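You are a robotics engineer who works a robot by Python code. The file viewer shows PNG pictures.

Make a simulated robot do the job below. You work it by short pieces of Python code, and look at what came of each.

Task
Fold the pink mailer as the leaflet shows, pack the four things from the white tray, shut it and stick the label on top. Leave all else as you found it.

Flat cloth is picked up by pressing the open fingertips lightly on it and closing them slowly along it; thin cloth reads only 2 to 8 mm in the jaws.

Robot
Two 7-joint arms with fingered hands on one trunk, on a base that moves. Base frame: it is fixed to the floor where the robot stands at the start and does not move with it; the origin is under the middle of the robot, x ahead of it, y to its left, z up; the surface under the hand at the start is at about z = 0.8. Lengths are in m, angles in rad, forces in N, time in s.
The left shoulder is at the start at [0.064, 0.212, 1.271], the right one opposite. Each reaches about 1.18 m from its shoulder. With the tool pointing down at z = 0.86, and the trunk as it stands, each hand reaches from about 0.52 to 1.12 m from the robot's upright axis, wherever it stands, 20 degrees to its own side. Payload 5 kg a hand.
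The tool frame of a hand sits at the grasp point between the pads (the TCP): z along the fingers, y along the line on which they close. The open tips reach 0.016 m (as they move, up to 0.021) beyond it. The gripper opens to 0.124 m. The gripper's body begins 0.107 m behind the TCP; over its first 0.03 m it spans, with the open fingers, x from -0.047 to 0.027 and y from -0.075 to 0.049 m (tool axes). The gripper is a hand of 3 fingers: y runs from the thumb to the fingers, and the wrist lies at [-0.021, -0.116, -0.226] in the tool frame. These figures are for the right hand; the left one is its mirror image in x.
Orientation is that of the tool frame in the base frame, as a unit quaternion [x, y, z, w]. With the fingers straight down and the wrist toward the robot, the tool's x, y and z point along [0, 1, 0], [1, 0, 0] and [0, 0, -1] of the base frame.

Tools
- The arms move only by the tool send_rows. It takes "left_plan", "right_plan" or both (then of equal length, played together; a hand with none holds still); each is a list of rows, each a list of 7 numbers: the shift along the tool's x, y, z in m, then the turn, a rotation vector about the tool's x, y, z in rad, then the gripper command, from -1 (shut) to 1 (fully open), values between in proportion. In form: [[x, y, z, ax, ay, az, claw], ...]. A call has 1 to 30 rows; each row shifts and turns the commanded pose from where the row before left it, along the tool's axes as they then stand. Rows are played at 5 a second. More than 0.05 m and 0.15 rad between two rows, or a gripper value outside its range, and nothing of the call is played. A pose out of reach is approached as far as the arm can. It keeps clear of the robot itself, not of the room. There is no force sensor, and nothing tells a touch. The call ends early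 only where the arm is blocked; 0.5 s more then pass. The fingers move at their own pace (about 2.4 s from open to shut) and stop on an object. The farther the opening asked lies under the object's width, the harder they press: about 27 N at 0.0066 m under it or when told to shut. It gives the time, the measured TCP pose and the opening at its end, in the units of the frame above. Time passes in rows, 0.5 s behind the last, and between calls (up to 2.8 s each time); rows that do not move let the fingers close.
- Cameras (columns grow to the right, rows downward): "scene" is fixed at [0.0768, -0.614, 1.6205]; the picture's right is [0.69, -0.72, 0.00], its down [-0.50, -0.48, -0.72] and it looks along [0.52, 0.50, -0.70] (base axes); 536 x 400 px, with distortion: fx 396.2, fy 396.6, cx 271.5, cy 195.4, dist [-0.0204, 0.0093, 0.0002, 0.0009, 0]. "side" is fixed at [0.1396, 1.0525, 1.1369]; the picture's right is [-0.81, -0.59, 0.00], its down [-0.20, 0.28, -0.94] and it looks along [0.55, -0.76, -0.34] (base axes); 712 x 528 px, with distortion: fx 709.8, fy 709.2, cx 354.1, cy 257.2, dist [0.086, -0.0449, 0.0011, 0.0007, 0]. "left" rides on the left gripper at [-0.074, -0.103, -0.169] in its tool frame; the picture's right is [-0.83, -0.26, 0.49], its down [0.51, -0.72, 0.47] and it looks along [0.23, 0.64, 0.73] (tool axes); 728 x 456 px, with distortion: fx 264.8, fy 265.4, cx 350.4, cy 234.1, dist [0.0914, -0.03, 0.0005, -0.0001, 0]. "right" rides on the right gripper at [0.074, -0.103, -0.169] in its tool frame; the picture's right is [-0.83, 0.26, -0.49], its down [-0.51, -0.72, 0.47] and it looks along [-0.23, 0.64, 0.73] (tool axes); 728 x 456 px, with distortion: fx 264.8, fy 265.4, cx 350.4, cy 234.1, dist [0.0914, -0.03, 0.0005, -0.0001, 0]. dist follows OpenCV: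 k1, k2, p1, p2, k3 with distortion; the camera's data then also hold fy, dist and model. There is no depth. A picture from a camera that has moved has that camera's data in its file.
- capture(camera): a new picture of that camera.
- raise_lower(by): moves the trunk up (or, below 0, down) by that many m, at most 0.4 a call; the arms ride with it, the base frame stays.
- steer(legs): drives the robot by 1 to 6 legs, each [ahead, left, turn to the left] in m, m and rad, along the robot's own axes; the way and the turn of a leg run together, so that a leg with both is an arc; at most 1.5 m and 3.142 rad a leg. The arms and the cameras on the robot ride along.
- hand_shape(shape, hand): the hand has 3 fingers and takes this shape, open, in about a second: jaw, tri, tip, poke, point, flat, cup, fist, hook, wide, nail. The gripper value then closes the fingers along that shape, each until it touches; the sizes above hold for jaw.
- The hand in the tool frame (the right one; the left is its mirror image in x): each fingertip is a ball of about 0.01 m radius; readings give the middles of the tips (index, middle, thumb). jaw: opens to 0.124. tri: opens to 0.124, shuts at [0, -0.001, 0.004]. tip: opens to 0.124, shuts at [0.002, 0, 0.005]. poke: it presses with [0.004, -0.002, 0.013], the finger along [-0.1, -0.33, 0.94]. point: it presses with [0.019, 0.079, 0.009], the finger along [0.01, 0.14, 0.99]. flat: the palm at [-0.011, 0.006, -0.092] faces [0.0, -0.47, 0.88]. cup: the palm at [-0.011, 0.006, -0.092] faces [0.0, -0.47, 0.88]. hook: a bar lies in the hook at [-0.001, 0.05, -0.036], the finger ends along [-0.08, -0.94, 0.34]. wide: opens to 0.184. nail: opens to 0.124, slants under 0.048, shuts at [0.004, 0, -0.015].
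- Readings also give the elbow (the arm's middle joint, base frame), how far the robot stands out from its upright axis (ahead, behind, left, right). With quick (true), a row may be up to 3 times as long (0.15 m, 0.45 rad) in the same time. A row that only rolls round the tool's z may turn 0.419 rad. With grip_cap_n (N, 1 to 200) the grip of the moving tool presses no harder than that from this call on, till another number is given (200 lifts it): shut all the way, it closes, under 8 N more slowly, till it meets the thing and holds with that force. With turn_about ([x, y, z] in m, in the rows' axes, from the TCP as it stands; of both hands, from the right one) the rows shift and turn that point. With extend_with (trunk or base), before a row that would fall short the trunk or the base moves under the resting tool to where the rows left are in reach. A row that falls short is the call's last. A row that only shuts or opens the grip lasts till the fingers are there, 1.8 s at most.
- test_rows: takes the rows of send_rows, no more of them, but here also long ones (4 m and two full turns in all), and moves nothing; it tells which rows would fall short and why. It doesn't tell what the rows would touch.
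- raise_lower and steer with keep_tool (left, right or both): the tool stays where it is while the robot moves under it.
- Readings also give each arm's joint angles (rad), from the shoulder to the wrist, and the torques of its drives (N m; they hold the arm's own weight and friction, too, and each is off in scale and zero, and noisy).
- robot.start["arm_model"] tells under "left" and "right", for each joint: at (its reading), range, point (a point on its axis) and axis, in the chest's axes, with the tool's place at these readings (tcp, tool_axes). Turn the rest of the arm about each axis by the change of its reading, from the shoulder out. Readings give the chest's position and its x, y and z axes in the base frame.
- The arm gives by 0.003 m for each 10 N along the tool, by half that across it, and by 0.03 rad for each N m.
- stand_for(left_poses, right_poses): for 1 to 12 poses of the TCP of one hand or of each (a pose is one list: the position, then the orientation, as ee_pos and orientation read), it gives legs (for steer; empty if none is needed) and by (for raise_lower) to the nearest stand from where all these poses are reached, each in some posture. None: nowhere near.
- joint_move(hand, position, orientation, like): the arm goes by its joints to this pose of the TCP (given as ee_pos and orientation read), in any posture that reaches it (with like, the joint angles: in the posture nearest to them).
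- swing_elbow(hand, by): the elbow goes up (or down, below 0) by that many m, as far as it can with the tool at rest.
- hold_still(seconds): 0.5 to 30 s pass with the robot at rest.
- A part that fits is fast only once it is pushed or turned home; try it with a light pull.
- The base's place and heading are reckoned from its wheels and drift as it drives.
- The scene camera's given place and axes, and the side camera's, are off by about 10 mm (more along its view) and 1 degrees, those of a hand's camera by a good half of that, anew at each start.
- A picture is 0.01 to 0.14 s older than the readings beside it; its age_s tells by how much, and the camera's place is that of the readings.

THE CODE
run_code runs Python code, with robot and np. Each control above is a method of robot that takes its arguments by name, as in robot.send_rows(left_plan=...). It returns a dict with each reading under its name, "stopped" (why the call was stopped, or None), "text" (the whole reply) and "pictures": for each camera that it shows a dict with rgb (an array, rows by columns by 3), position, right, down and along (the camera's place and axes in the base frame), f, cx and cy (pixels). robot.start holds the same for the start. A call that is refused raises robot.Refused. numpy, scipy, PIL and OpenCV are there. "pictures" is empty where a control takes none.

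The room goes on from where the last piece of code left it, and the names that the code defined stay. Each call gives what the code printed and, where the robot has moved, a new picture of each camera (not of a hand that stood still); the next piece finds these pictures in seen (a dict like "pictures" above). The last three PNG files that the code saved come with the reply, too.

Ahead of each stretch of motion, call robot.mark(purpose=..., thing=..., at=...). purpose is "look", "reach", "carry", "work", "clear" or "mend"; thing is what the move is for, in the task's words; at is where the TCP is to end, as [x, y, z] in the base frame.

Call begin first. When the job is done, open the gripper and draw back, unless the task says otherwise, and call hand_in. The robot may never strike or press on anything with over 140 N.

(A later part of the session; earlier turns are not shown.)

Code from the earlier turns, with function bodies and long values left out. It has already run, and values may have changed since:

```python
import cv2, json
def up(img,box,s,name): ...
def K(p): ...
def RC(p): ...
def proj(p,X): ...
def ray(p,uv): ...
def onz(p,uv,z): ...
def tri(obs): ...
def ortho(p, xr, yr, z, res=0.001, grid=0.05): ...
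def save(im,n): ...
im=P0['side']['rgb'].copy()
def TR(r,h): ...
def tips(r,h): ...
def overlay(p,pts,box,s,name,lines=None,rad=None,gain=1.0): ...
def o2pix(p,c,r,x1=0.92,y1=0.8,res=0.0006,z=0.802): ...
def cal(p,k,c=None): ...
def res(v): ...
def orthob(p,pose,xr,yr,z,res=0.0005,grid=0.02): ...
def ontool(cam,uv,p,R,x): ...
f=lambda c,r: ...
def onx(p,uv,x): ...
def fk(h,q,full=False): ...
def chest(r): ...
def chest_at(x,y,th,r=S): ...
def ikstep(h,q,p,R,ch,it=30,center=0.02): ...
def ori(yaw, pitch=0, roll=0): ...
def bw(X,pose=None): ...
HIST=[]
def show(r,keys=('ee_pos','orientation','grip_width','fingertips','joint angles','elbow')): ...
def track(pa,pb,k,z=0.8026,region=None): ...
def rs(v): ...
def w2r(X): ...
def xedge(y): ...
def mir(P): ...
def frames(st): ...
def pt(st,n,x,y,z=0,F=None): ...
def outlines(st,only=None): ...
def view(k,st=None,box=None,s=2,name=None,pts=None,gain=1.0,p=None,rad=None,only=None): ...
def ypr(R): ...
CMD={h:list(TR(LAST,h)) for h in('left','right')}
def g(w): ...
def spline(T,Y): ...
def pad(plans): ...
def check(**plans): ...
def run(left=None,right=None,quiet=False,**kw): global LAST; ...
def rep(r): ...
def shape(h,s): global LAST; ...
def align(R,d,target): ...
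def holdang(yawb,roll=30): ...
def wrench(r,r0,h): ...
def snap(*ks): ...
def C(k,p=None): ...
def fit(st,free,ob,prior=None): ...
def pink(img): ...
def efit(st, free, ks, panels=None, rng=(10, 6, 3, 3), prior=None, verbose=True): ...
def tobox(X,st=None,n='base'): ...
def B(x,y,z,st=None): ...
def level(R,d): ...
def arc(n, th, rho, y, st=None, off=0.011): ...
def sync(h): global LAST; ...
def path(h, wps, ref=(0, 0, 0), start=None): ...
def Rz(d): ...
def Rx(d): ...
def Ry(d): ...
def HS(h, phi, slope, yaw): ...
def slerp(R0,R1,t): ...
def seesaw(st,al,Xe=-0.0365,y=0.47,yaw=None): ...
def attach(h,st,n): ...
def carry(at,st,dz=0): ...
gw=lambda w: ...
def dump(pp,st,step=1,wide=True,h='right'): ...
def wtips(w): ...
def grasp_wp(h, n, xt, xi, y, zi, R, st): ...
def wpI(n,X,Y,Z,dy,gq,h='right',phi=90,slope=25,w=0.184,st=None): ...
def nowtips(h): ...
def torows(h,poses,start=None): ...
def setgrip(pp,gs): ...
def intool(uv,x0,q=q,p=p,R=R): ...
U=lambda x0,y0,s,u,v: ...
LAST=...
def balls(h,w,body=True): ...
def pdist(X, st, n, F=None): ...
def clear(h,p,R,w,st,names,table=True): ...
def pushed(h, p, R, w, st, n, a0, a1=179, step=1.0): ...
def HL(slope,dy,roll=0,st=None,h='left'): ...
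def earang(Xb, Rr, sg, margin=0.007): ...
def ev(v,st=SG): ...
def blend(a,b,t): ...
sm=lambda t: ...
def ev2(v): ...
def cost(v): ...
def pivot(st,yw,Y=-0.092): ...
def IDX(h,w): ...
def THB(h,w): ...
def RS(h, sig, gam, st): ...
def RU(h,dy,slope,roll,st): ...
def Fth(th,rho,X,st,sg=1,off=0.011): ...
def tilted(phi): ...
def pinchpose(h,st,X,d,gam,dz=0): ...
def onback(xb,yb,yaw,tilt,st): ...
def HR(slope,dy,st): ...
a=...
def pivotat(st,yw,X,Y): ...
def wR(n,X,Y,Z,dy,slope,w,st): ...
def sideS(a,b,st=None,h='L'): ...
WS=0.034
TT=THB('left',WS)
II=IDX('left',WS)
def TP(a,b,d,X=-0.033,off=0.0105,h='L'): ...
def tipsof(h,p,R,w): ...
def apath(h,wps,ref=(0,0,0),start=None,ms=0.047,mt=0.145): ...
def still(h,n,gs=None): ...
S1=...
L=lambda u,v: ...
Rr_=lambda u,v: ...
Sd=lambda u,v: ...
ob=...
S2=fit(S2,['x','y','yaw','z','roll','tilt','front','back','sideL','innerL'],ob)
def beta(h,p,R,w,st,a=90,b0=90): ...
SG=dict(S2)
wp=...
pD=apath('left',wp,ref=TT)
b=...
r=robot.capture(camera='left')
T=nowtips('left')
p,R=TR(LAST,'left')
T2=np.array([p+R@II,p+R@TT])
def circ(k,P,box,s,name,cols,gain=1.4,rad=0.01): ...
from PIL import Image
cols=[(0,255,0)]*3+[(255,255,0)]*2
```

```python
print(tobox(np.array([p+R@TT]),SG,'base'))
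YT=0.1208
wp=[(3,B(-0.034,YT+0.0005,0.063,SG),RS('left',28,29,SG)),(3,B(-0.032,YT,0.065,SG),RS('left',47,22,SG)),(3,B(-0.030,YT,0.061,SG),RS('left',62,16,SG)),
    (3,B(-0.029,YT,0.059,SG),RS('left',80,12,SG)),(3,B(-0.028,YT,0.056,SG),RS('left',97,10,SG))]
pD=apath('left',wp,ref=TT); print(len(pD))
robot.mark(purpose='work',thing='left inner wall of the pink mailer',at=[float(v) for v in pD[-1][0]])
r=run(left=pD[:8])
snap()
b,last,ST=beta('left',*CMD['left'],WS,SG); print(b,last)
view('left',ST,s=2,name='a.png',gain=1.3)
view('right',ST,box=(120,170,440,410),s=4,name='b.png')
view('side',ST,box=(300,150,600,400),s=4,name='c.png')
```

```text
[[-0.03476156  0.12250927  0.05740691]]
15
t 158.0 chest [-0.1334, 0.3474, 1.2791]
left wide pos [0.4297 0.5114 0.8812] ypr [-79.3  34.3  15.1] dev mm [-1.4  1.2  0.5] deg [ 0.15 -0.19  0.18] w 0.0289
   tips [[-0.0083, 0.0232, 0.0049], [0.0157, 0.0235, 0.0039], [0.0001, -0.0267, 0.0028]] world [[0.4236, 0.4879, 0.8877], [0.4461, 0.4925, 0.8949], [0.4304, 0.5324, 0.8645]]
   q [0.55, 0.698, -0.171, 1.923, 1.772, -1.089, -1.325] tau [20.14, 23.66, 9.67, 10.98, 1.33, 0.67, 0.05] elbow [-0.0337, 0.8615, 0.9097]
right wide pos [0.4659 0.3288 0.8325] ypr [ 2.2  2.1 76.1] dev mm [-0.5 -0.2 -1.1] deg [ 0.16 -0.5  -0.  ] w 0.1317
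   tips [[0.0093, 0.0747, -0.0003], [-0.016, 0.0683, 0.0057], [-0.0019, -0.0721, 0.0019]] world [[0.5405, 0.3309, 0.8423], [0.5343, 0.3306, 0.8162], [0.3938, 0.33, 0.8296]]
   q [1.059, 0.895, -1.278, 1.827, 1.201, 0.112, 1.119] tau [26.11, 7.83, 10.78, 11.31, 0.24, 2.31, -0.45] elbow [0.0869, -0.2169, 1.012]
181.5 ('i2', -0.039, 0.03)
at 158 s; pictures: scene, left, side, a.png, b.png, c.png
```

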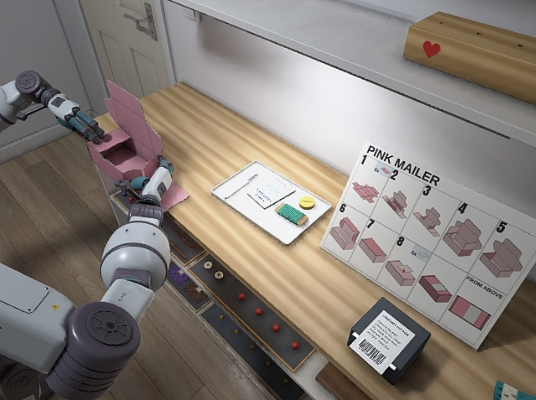

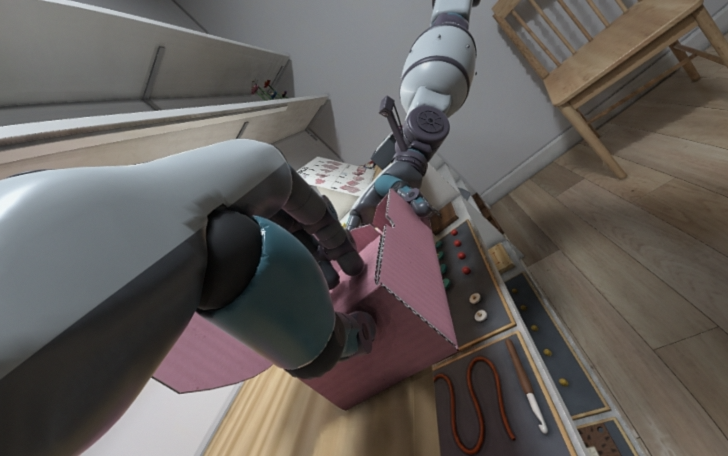

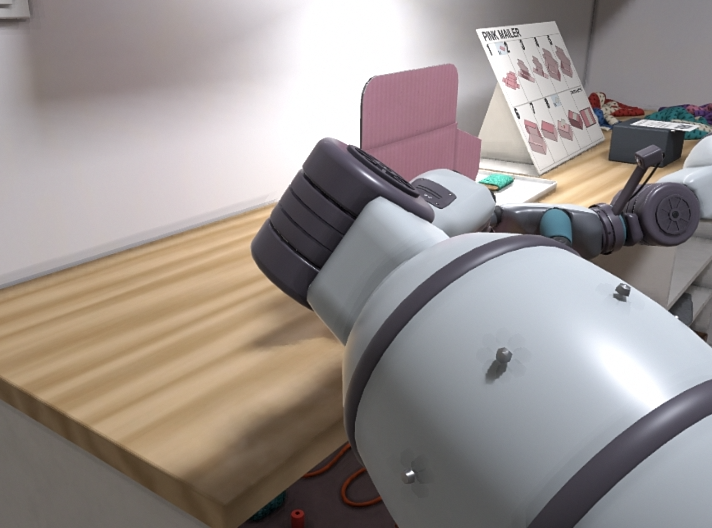

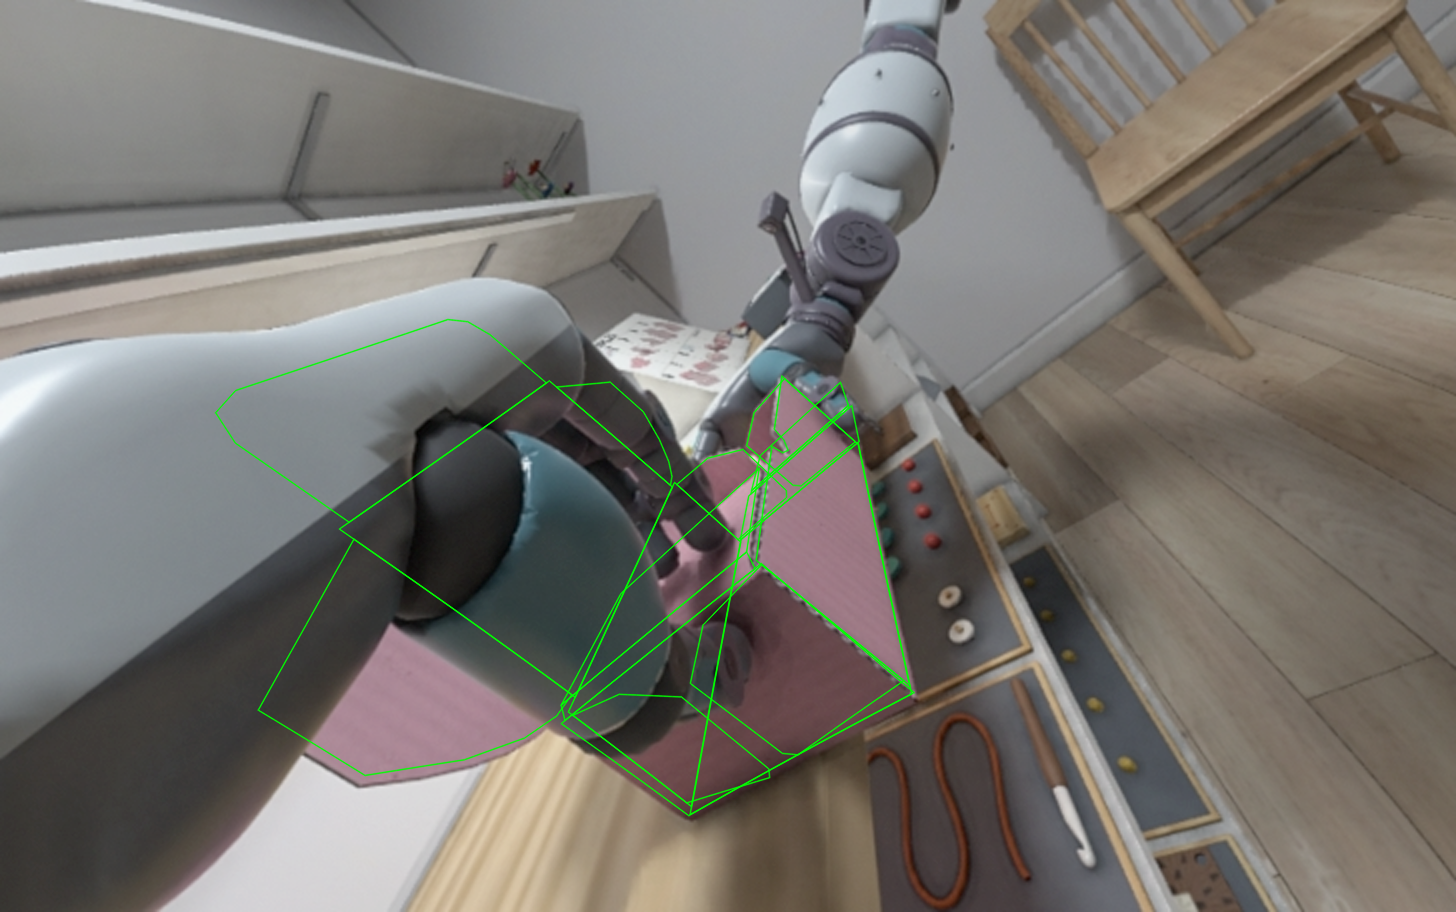

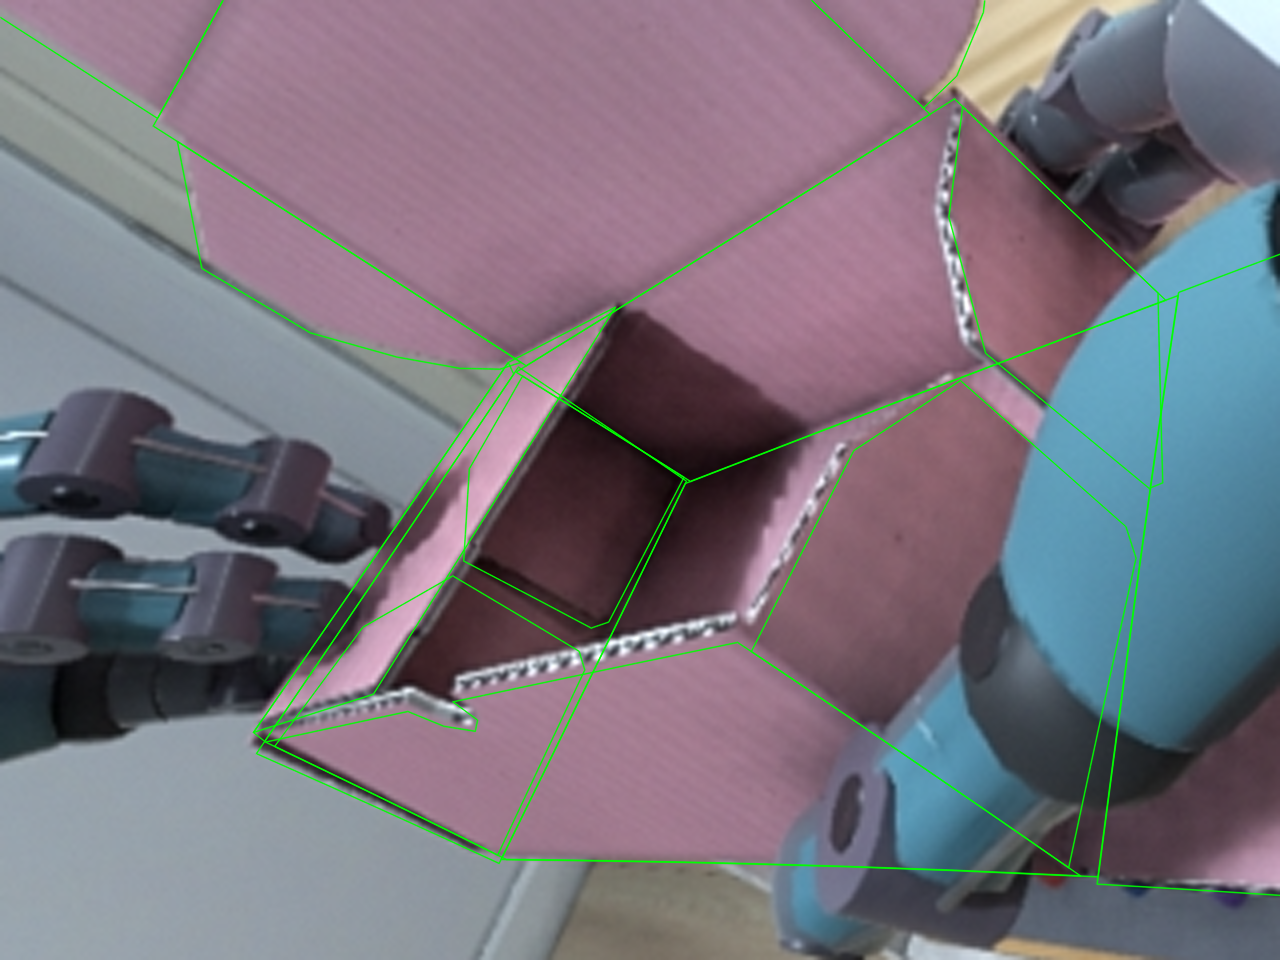

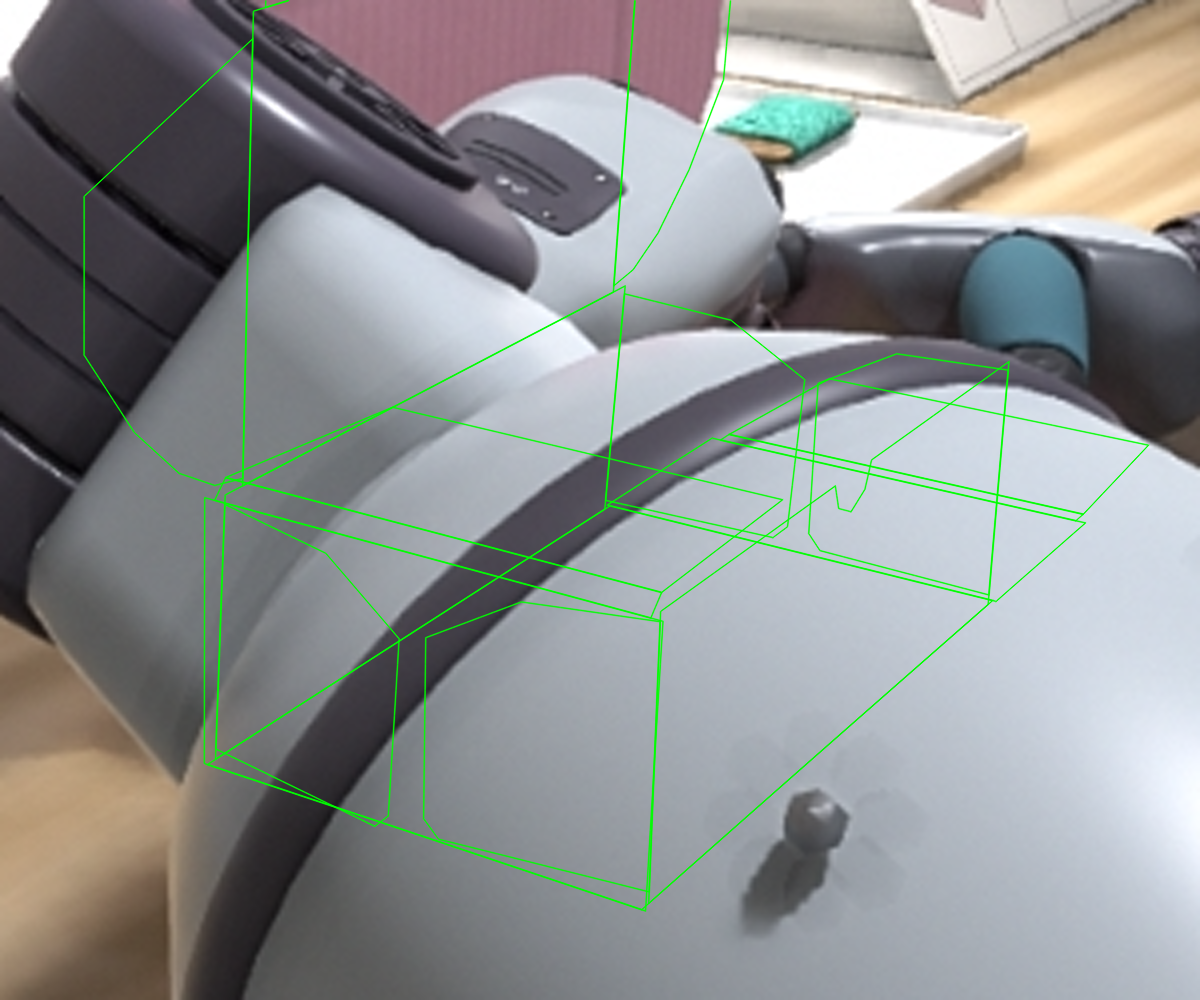

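```python
view('left',None,box=(335,180,435,310),s=8,name='a.png',gain=1.3)
view('right',None,box=(170,235,310,365),s=8,name='b.png',gain=1.3)
view('scene',None,box=(70,110,180,210),s=9,name='c.png',gain=1.2)
```

```text
at 158 s; pictures: a.png, b.png, c.png
```

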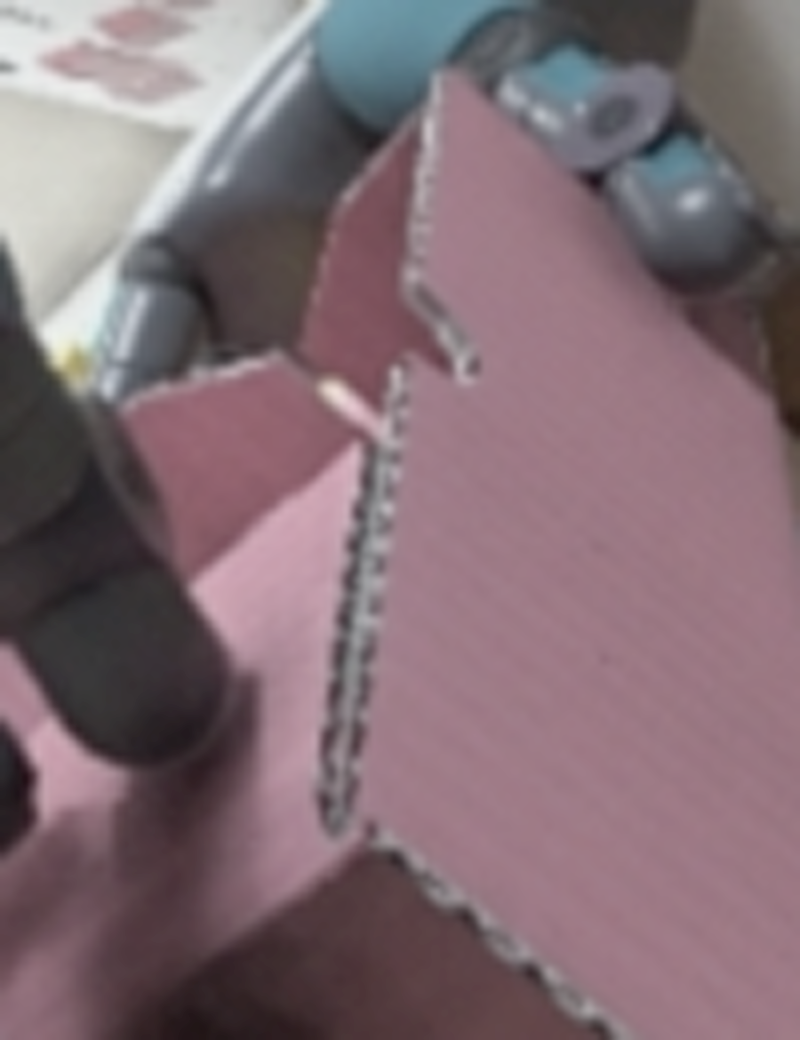

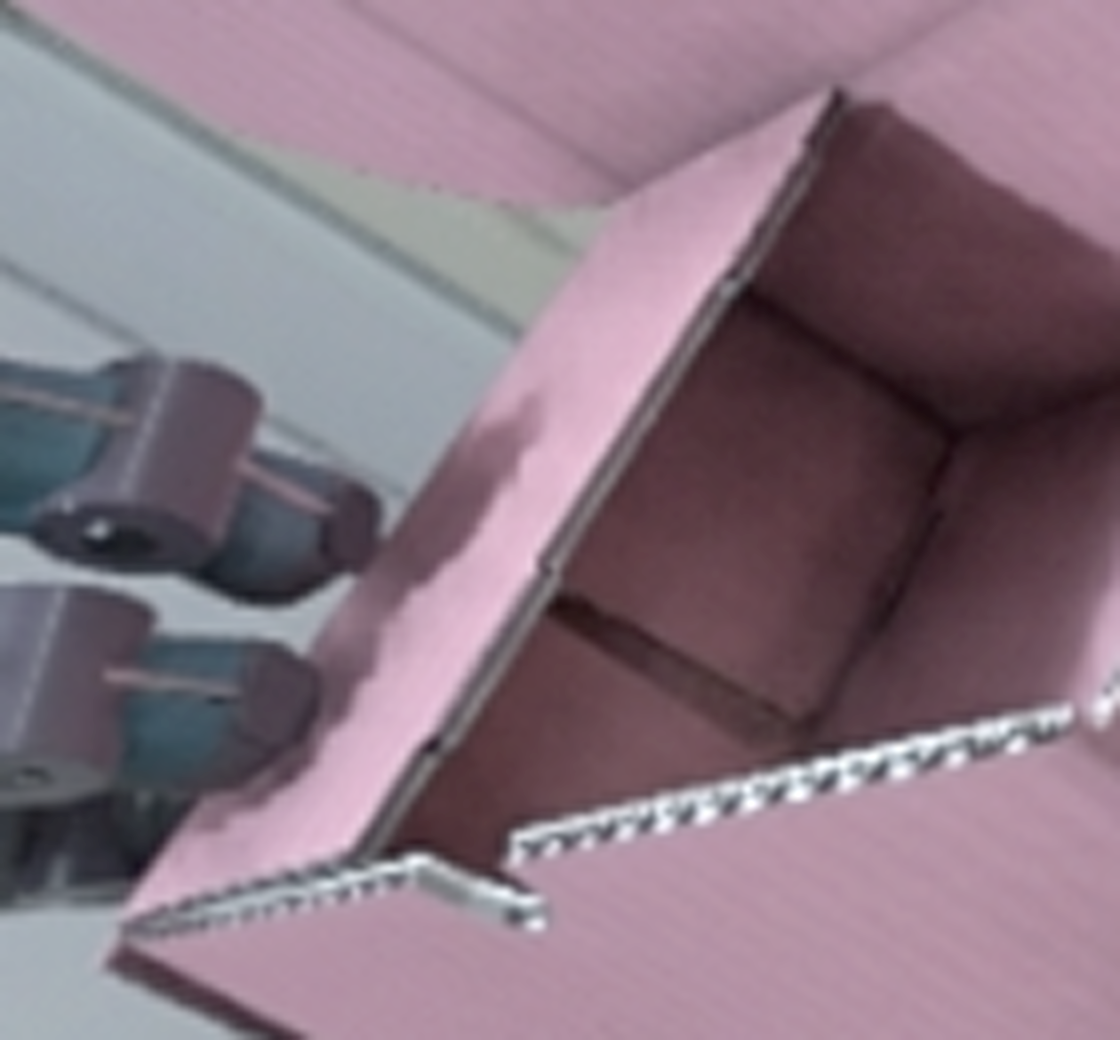

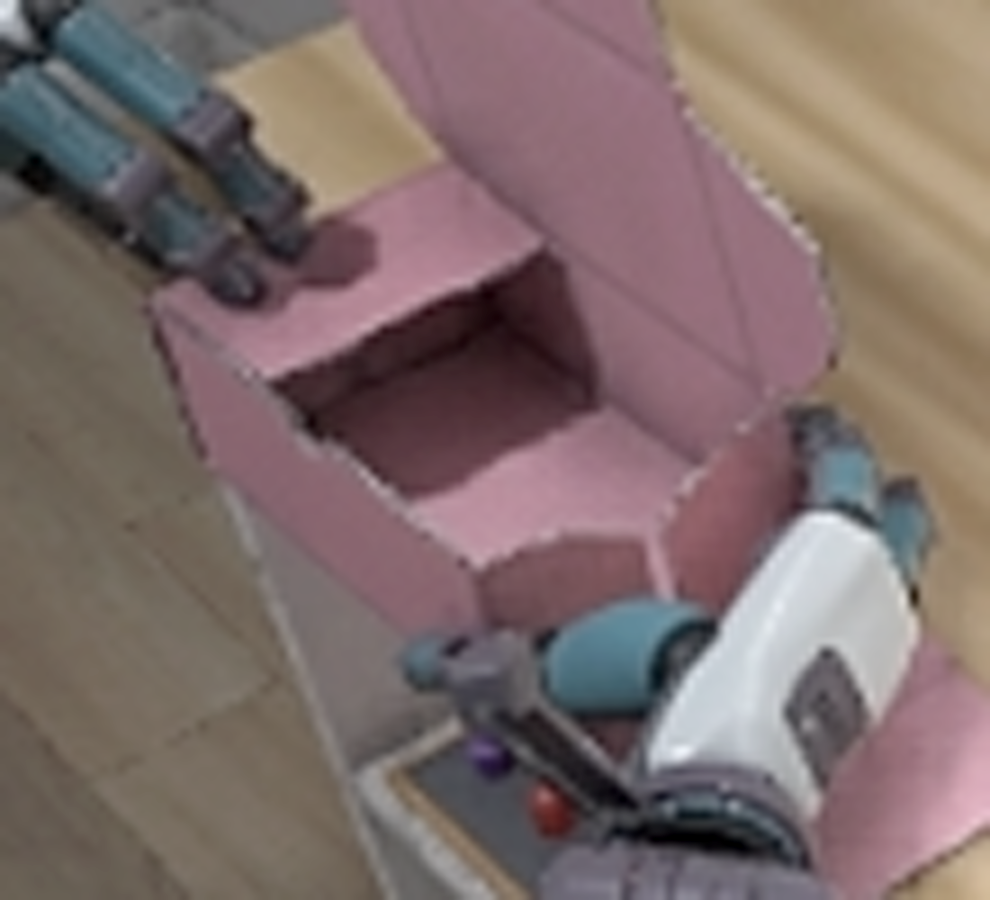

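```python
pE=apath('left',[(3,B(-0.0297,YT,0.0603,SG),RS('left',69,14.5,SG))],ref=TT)
robot.mark(purpose='work',thing='left inner wall of the pink mailer',at=[float(v) for v in pD[-1][0]])
r=run(left=pE,right=still('right',len(pE),[gw(0.1331)]))
snap()
b,last,ST=beta('left',*CMD['left'],0.031,SG); print(b,last)
view('left',None,box=(315,150,475,370),s=5,name='a.png',gain=1.3)
view('right',ST,box=(120,170,440,410),s=4,name='b.png')
```

```text
t 159.1 chest [-0.1362, 0.3478, 1.2792]
left wide pos [0.4295 0.5093 0.8839] ypr [-84.3  22.4  13.4] dev mm [-2.8  2.3 10.1] deg [-0.77  0.03 -0.45] w 0.0297
   tips [[-0.0084, 0.024, 0.0049], [0.0157, 0.0235, 0.0039], [0.0, -0.0263, 0.0038]] world [[0.4227, 0.4844, 0.8864], [0.4458, 0.4876, 0.8927], [0.4303, 0.5324, 0.8707]]
   q [0.672, 0.757, -0.29, 1.958, 1.621, -1.155, -1.15] tau [14.39, 22.75, 5.08, 2.48, -2.38, -0.35, -0.5] elbow [0.0075, 0.88, 0.9377]
right wide pos [0.464  0.3283 0.8334] ypr [ 1.6  1.7 76.1] dev mm [-2.4 -0.7 -0.2] deg [ 0.16 -0.4  -0.13] w 0.1335
   tips [[0.0097, 0.0759, -0.0009], [-0.0163, 0.0714, 0.005], [-0.0025, -0.0738, 0.0006]] world [[0.5398, 0.3297, 0.8436], [0.5355, 0.3292, 0.8169], [0.3902, 0.3283, 0.8303]]
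   q [1.052, 0.894, -1.271, 1.827, 1.206, 0.105, 1.115] tau [24.31, 8.45, 9.62, 10.36, 0.16, 1.8, -0.63] elbow [0.0831, -0.216, 1.0152]
202.5 ('i2', -0.038, 0.031)
at 159 s; pictures: scene, left, side, a.png, b.png
```

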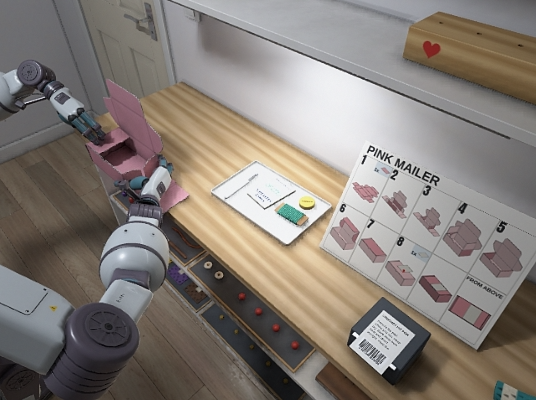

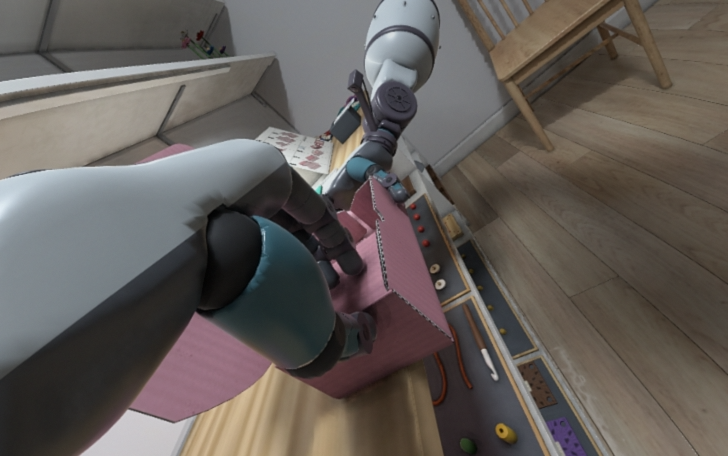

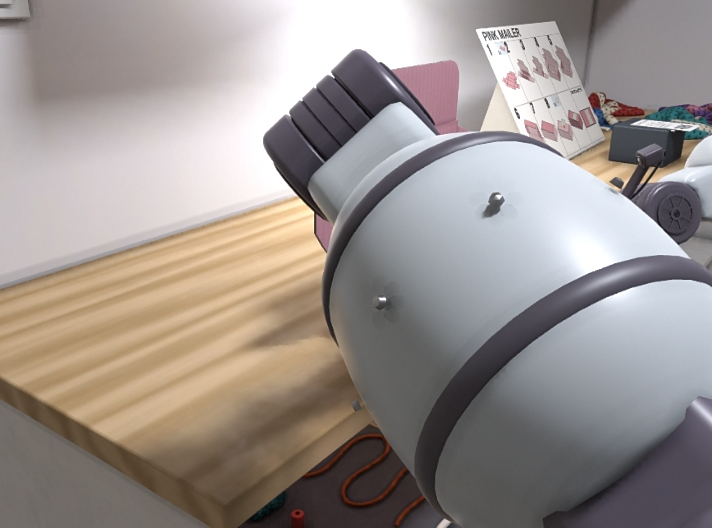

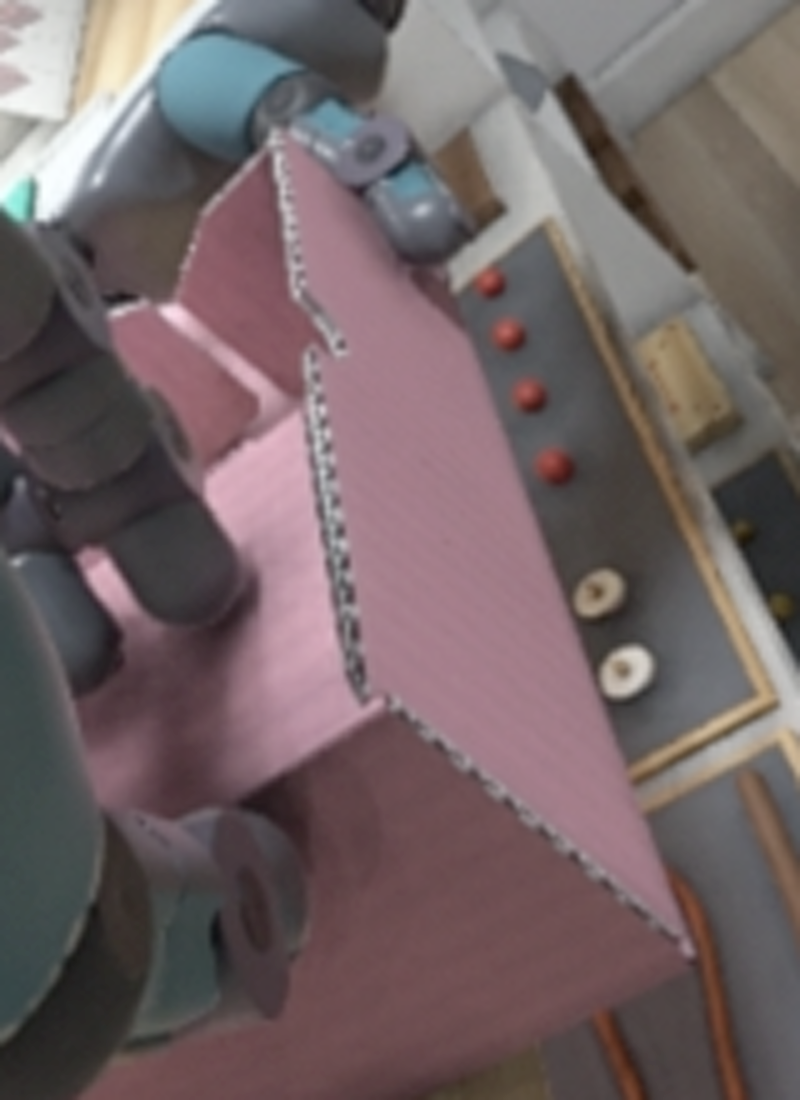

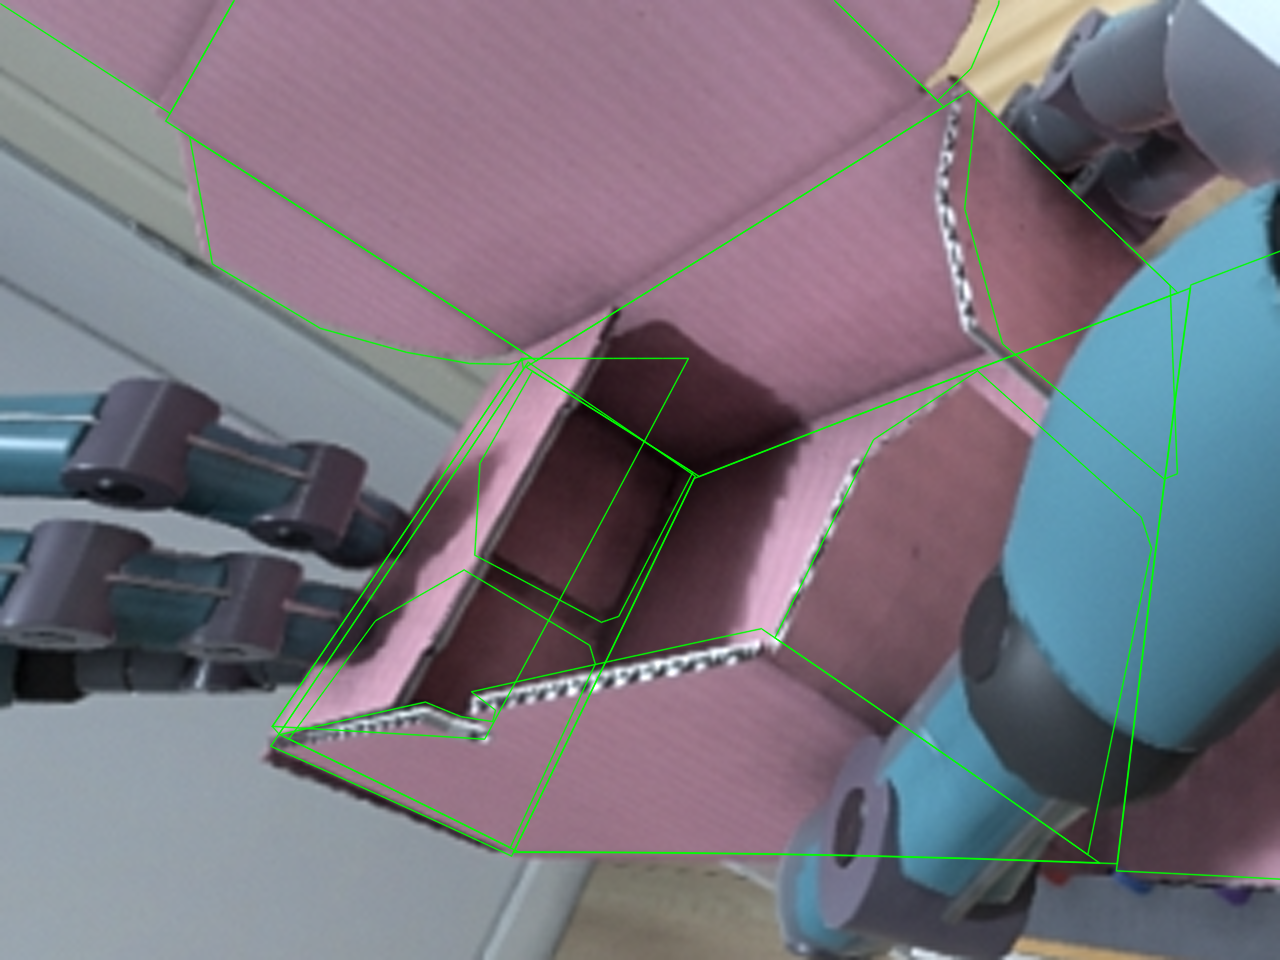

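```python
W2=0.050; T2=THB('left',W2)
pF=apath('left',[(4,B(-0.029,YT,0.061,SG),RS('left',63,3,SG))],ref=T2)
pF=setgrip(pF,[gw(W2)])
for p,R,gr in pF:
    b,last,s=beta('left',p,R,W2,SG,b0=140); print(b,last,np.round(tobox(np.array([p+R@IDX('left',W2),p+R@T2]),SG,'base'),3).tolist(), clear('left',p,R,W2,s,['sideL','spineL','dustL','lid','front'],False))
check(left=pF)
robot.mark(purpose='mend',thing='left inner wall of the pink mailer',at=[float(v) for v in pF[-1][0]])
r=run(left=pF)
snap()
b,last,ST=beta('left',*CMD['left'],W2,SG); print(b,last)
view('left',None,box=(315,150,475,370),s=5,name='a.png',gain=1.3)
view('right',ST,box=(120,170,440,410),s=4,name='b.png')
view('left',ST,box=(200,130,520,430),s=4,name='c.png',gain=1.3)
```

```text
190.0 ('i2', -0.038, 0.042) [[-0.038, 0.061, 0.081], [-0.03, 0.127, 0.057]] {'sideL': (0.0074, 't2'), 'spineL': (0.0129, 't2'), 'dustL': (0.0692, 'm2'), 'lid': (0.0613, 'm2'), 'front': (0.0122, 'i2')}
185.0 ('i2', -0.038, 0.044) [[-0.038, 0.059, 0.085], [-0.029, 0.124, 0.059]] {'sideL': (0.0051, 't2'), 'spineL': (0.0104, 't2'), 'dustL': (0.0637, 'palm'), 'lid': (0.061, 'm2'), 'front': (0.0137, 'i2')}
180.5 ('i2', -0.038, 0.046) [[-0.038, 0.058, 0.088], [-0.029, 0.122, 0.06]] {'sideL': (0.0028, 't2'), 'spineL': (0.0081, 't2'), 'dustL': (0.0571, 'palm'), 'lid': (0.058, 'palm'), 'front': (0.0156, 'i2')}
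178.0 ('i2', -0.038, 0.047) [[-0.037, 0.058, 0.09], [-0.029, 0.121, 0.06]] {'sideL': (0.0015, 't2'), 'spineL': (0.0067, 't2'), 'dustL': (0.0532, 'palm'), 'lid': (0.0543, 'palm'), 'front': (0.017, 'i2')}
left rows 4 max step 0.003 turn 0.071 ik err 0.0000 margin 0.59 elbow [0.04 0.86 0.94] q [ 0.76  0.72 -0.34  1.81  1.79 -1.28 -1.14]
every row is in reach
left fingertips at the last pose, as now bent (base frame): [[0.426, 0.478, 0.887], [0.45, 0.48, 0.887], [0.434, 0.523, 0.865]]
t 160.4 chest [-0.1351, 0.3473, 1.2792]
left wide pos [0.4333 0.5003 0.8822] ypr [-87.9  27.2   2.7] dev mm [-0.4 -1.1  1.5] deg [-0.2  -0.02 -0.  ] w 0.0506
   tips [[-0.0095, 0.0362, 0.0056], [0.0156, 0.0344, 0.0042], [0.0005, -0.0371, 0.0039]] world [[0.4245, 0.4652, 0.8933], [0.4495, 0.4684, 0.8949], [0.4336, 0.5315, 0.8618]]
   q [0.752, 0.709, -0.323, 1.817, 1.775, -1.286, -1.14] tau [25.88, 22.62, 11.89, 11.56, 1.71, 0.99, 0.23] elbow [0.04, 0.8596, 0.9284]
right wide pos [0.4669 0.3286 0.8329] ypr [ 0.3  0.2 76.2] dev mm [ 0.5 -0.4 -0.7] deg [ 0.16 -0.05 -0.06] w 0.1326
   tips [[0.008, 0.0754, 0.0005], [-0.0167, 0.0714, 0.0048], [-0.0006, -0.0731, 0.0008]] world [[0.5423, 0.3311, 0.8406], [0.5383, 0.3293, 0.8156], [0.3938, 0.3292, 0.8321]]
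   q [1.054, 0.894, -1.271, 1.831, 1.208, 0.098, 1.119] tau [26.15, 10.11, 10.6, 10.13, -0.12, 2.68, -0.52] elbow [0.0831, -0.216, 1.0152]
178.0 ('i2', -0.038, 0.047)
at 161 s; pictures: scene, left, side, a.png, b.png, c.png
```

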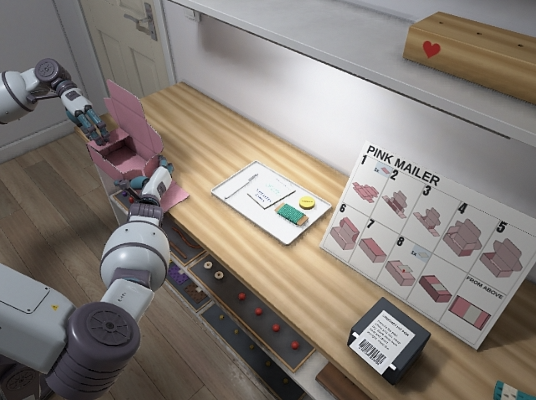

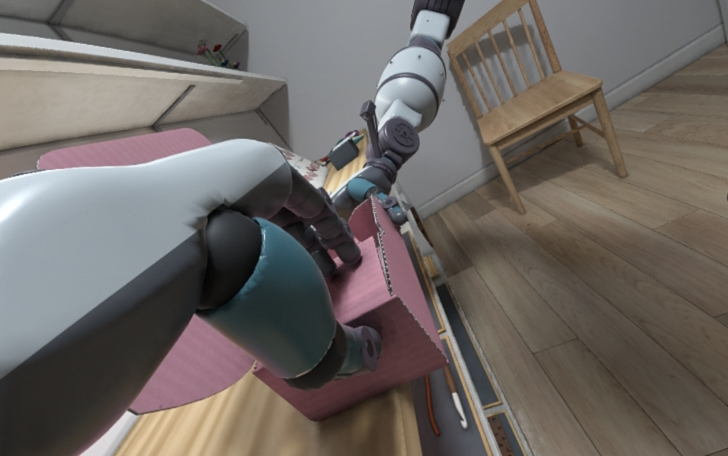

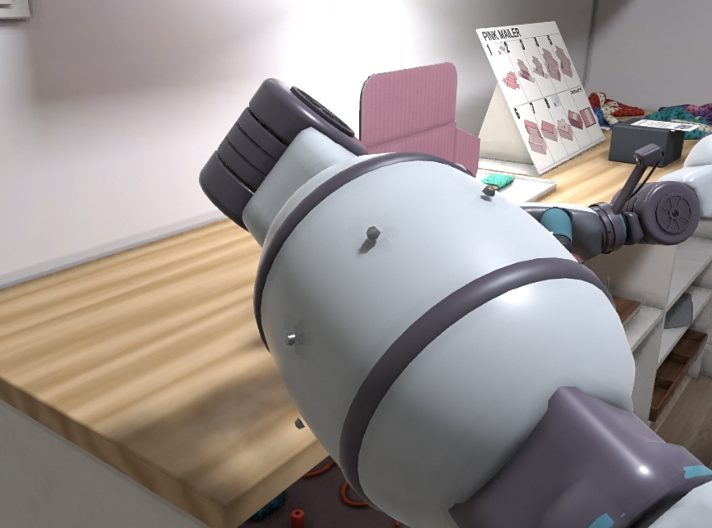

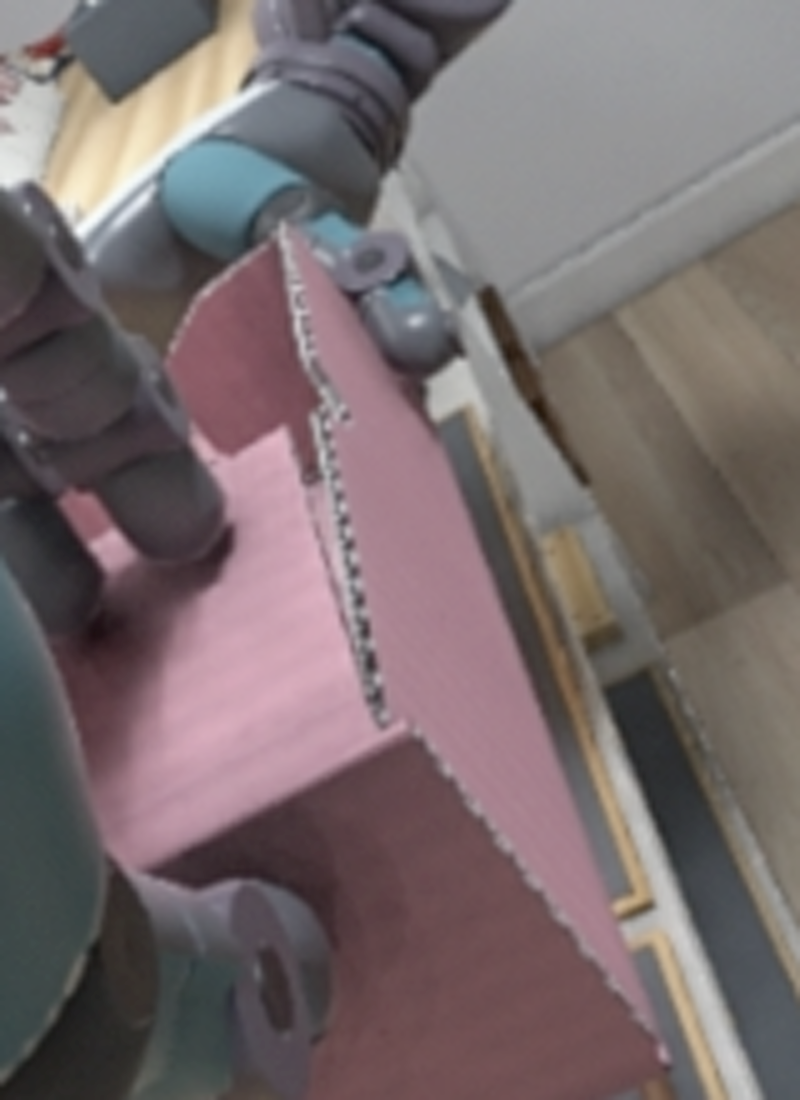

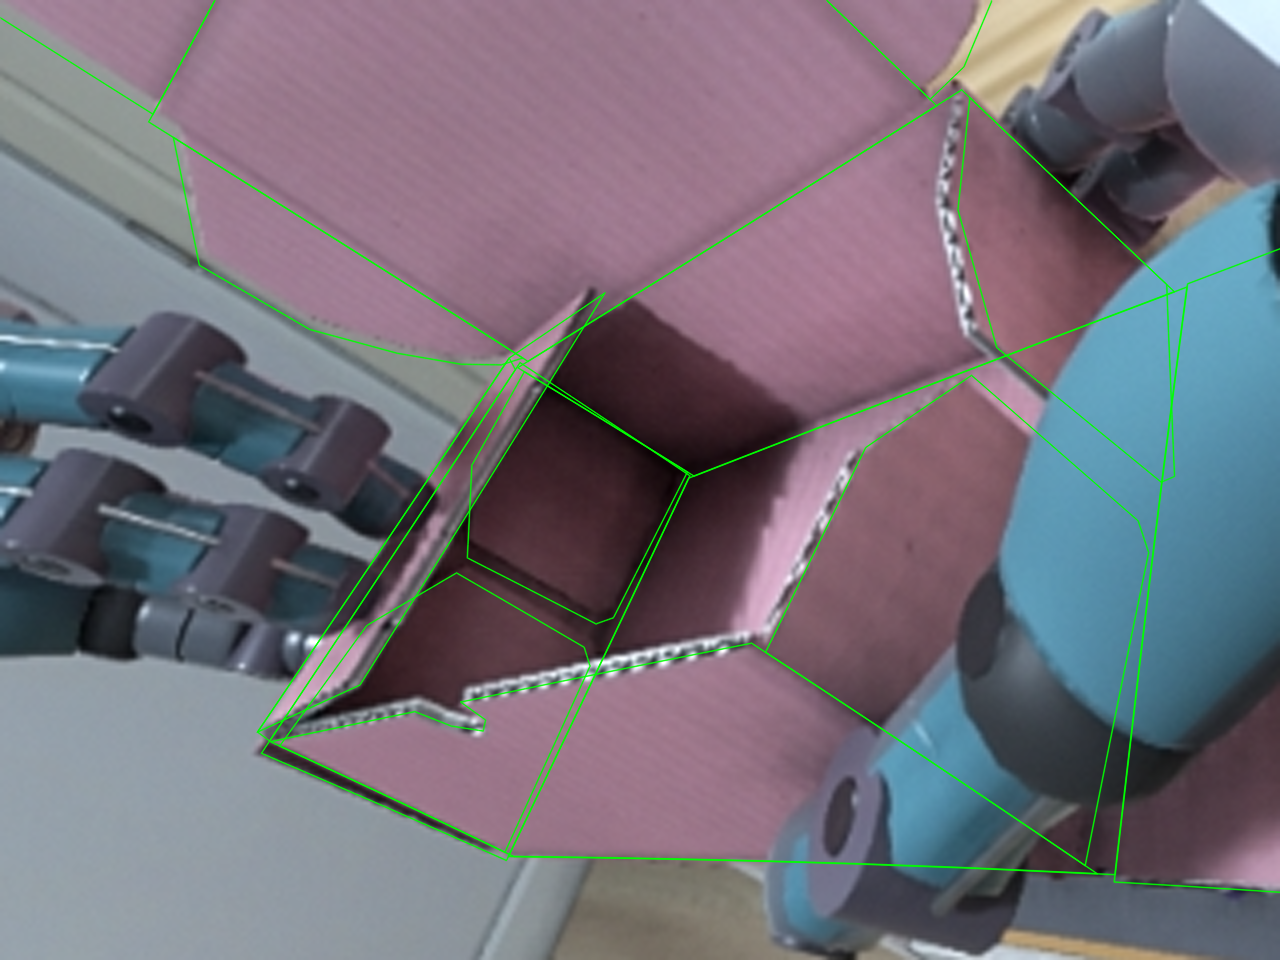

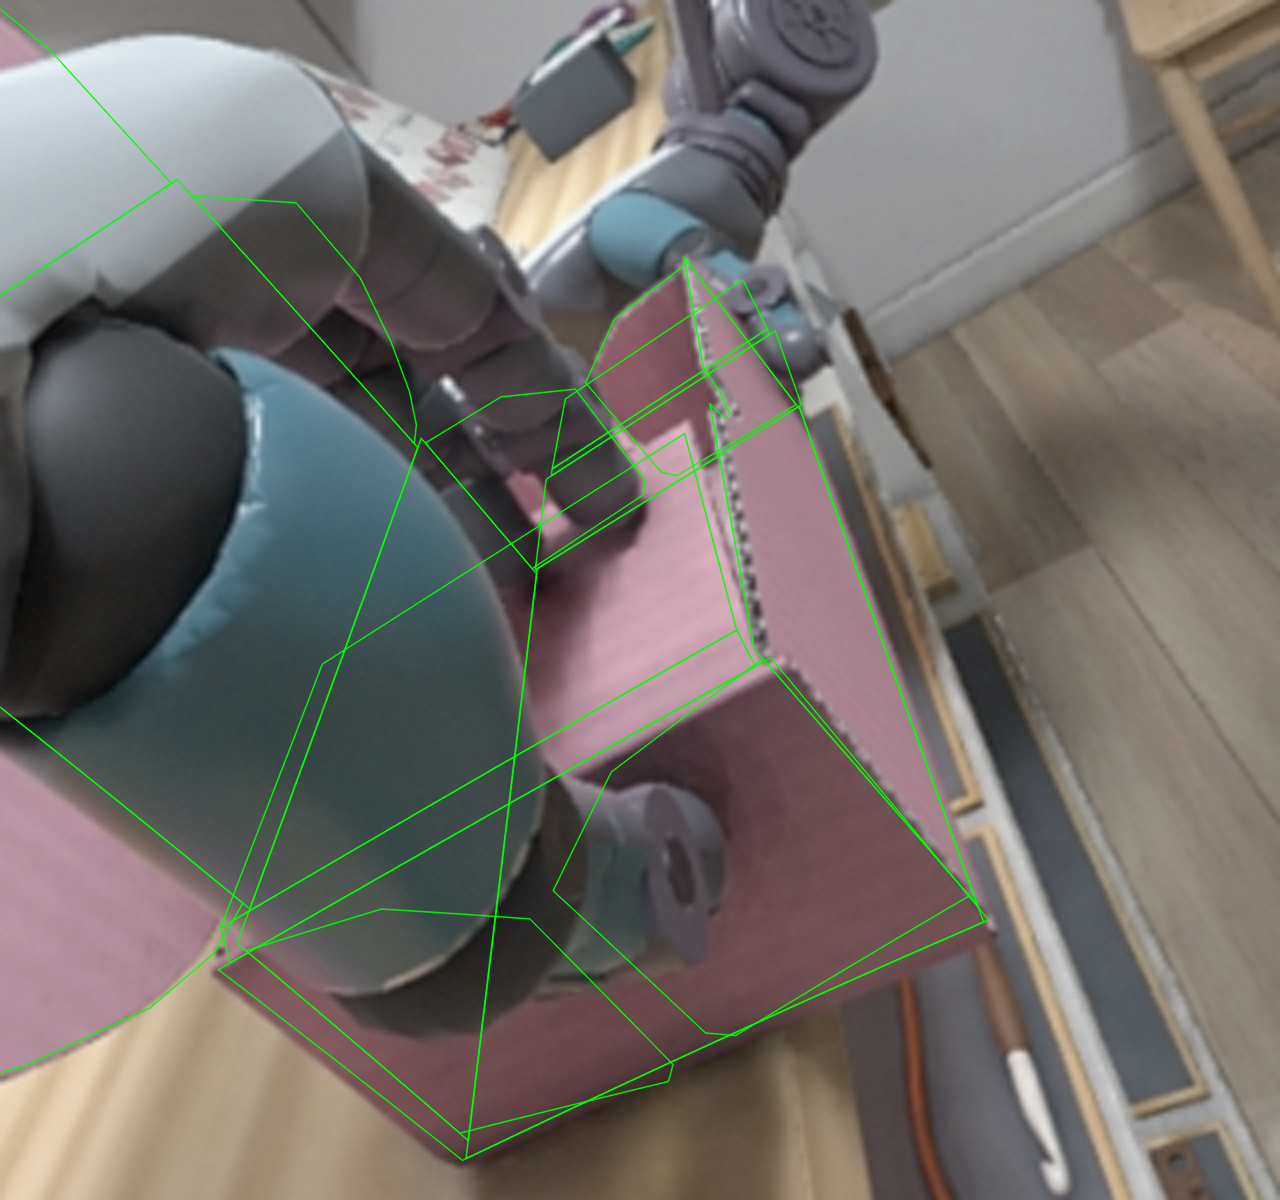

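```python
pG=apath('left',[(4,B(-0.029,YT,0.0605,SG),RS('left',75,-1,SG))],ref=T2)
robot.mark(purpose='work',thing='left inner wall of the pink mailer',at=[float(v) for v in pG[-1][0]])
r=run(left=pG)
snap()
b,last,ST=beta('left',*CMD['left'],W2,SG); print(b,last)
view('left',None,box=(315,150,475,370),s=5,name='a.png',gain=1.3)
view('right',ST,box=(120,170,440,410),s=4,name='b.png')
```

```text
t 162.0 chest [-0.136, 0.3471, 1.2789]
left wide pos [0.4345 0.4976 0.8823] ypr [-89.6  15.9  -0.2] dev mm [ 0.5 -0.5  8.7] deg [-0.86 -0.8   0.01] w 0.0498
   tips [[-0.0092, 0.0334, 0.0055], [0.0151, 0.0342, 0.0036], [0.0001, -0.0358, 0.0037]] world [[0.4256, 0.4639, 0.8862], [0.4499, 0.4638, 0.8881], [0.4343, 0.531, 0.869]]
   q [0.871, 0.728, -0.44, 1.834, 1.642, -1.363, -0.984] tau [19.79, 20.85, 6.61, 5.55, -1.07, -0.46, 0.06] elbow [0.0727, 0.8655, 0.9522]
right wide pos [0.4656 0.3289 0.8327] ypr [-0.2 -0.3 76. ] dev mm [-0.8 -0.1 -0.9] deg [ 0.04  0.06 -0.07] w 0.133
   tips [[0.0086, 0.0741, 0.0002], [-0.0167, 0.0714, 0.0048], [-0.0016, -0.0724, 0.0013]] world [[0.5397, 0.3312, 0.8409], [0.537, 0.3296, 0.8153], [0.3932, 0.3297, 0.8309]]
   q [1.054, 0.894, -1.269, 1.829, 1.21, 0.096, 1.119] tau [26.04, 8.05, 9.36, 11.19, -0.3, 2.54, -0.64] elbow [0.0831, -0.216, 1.0152]
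193.5 ('m2', -0.013, 0.05)
at 162 s; pictures: scene, left, side, a.png, b.png
```

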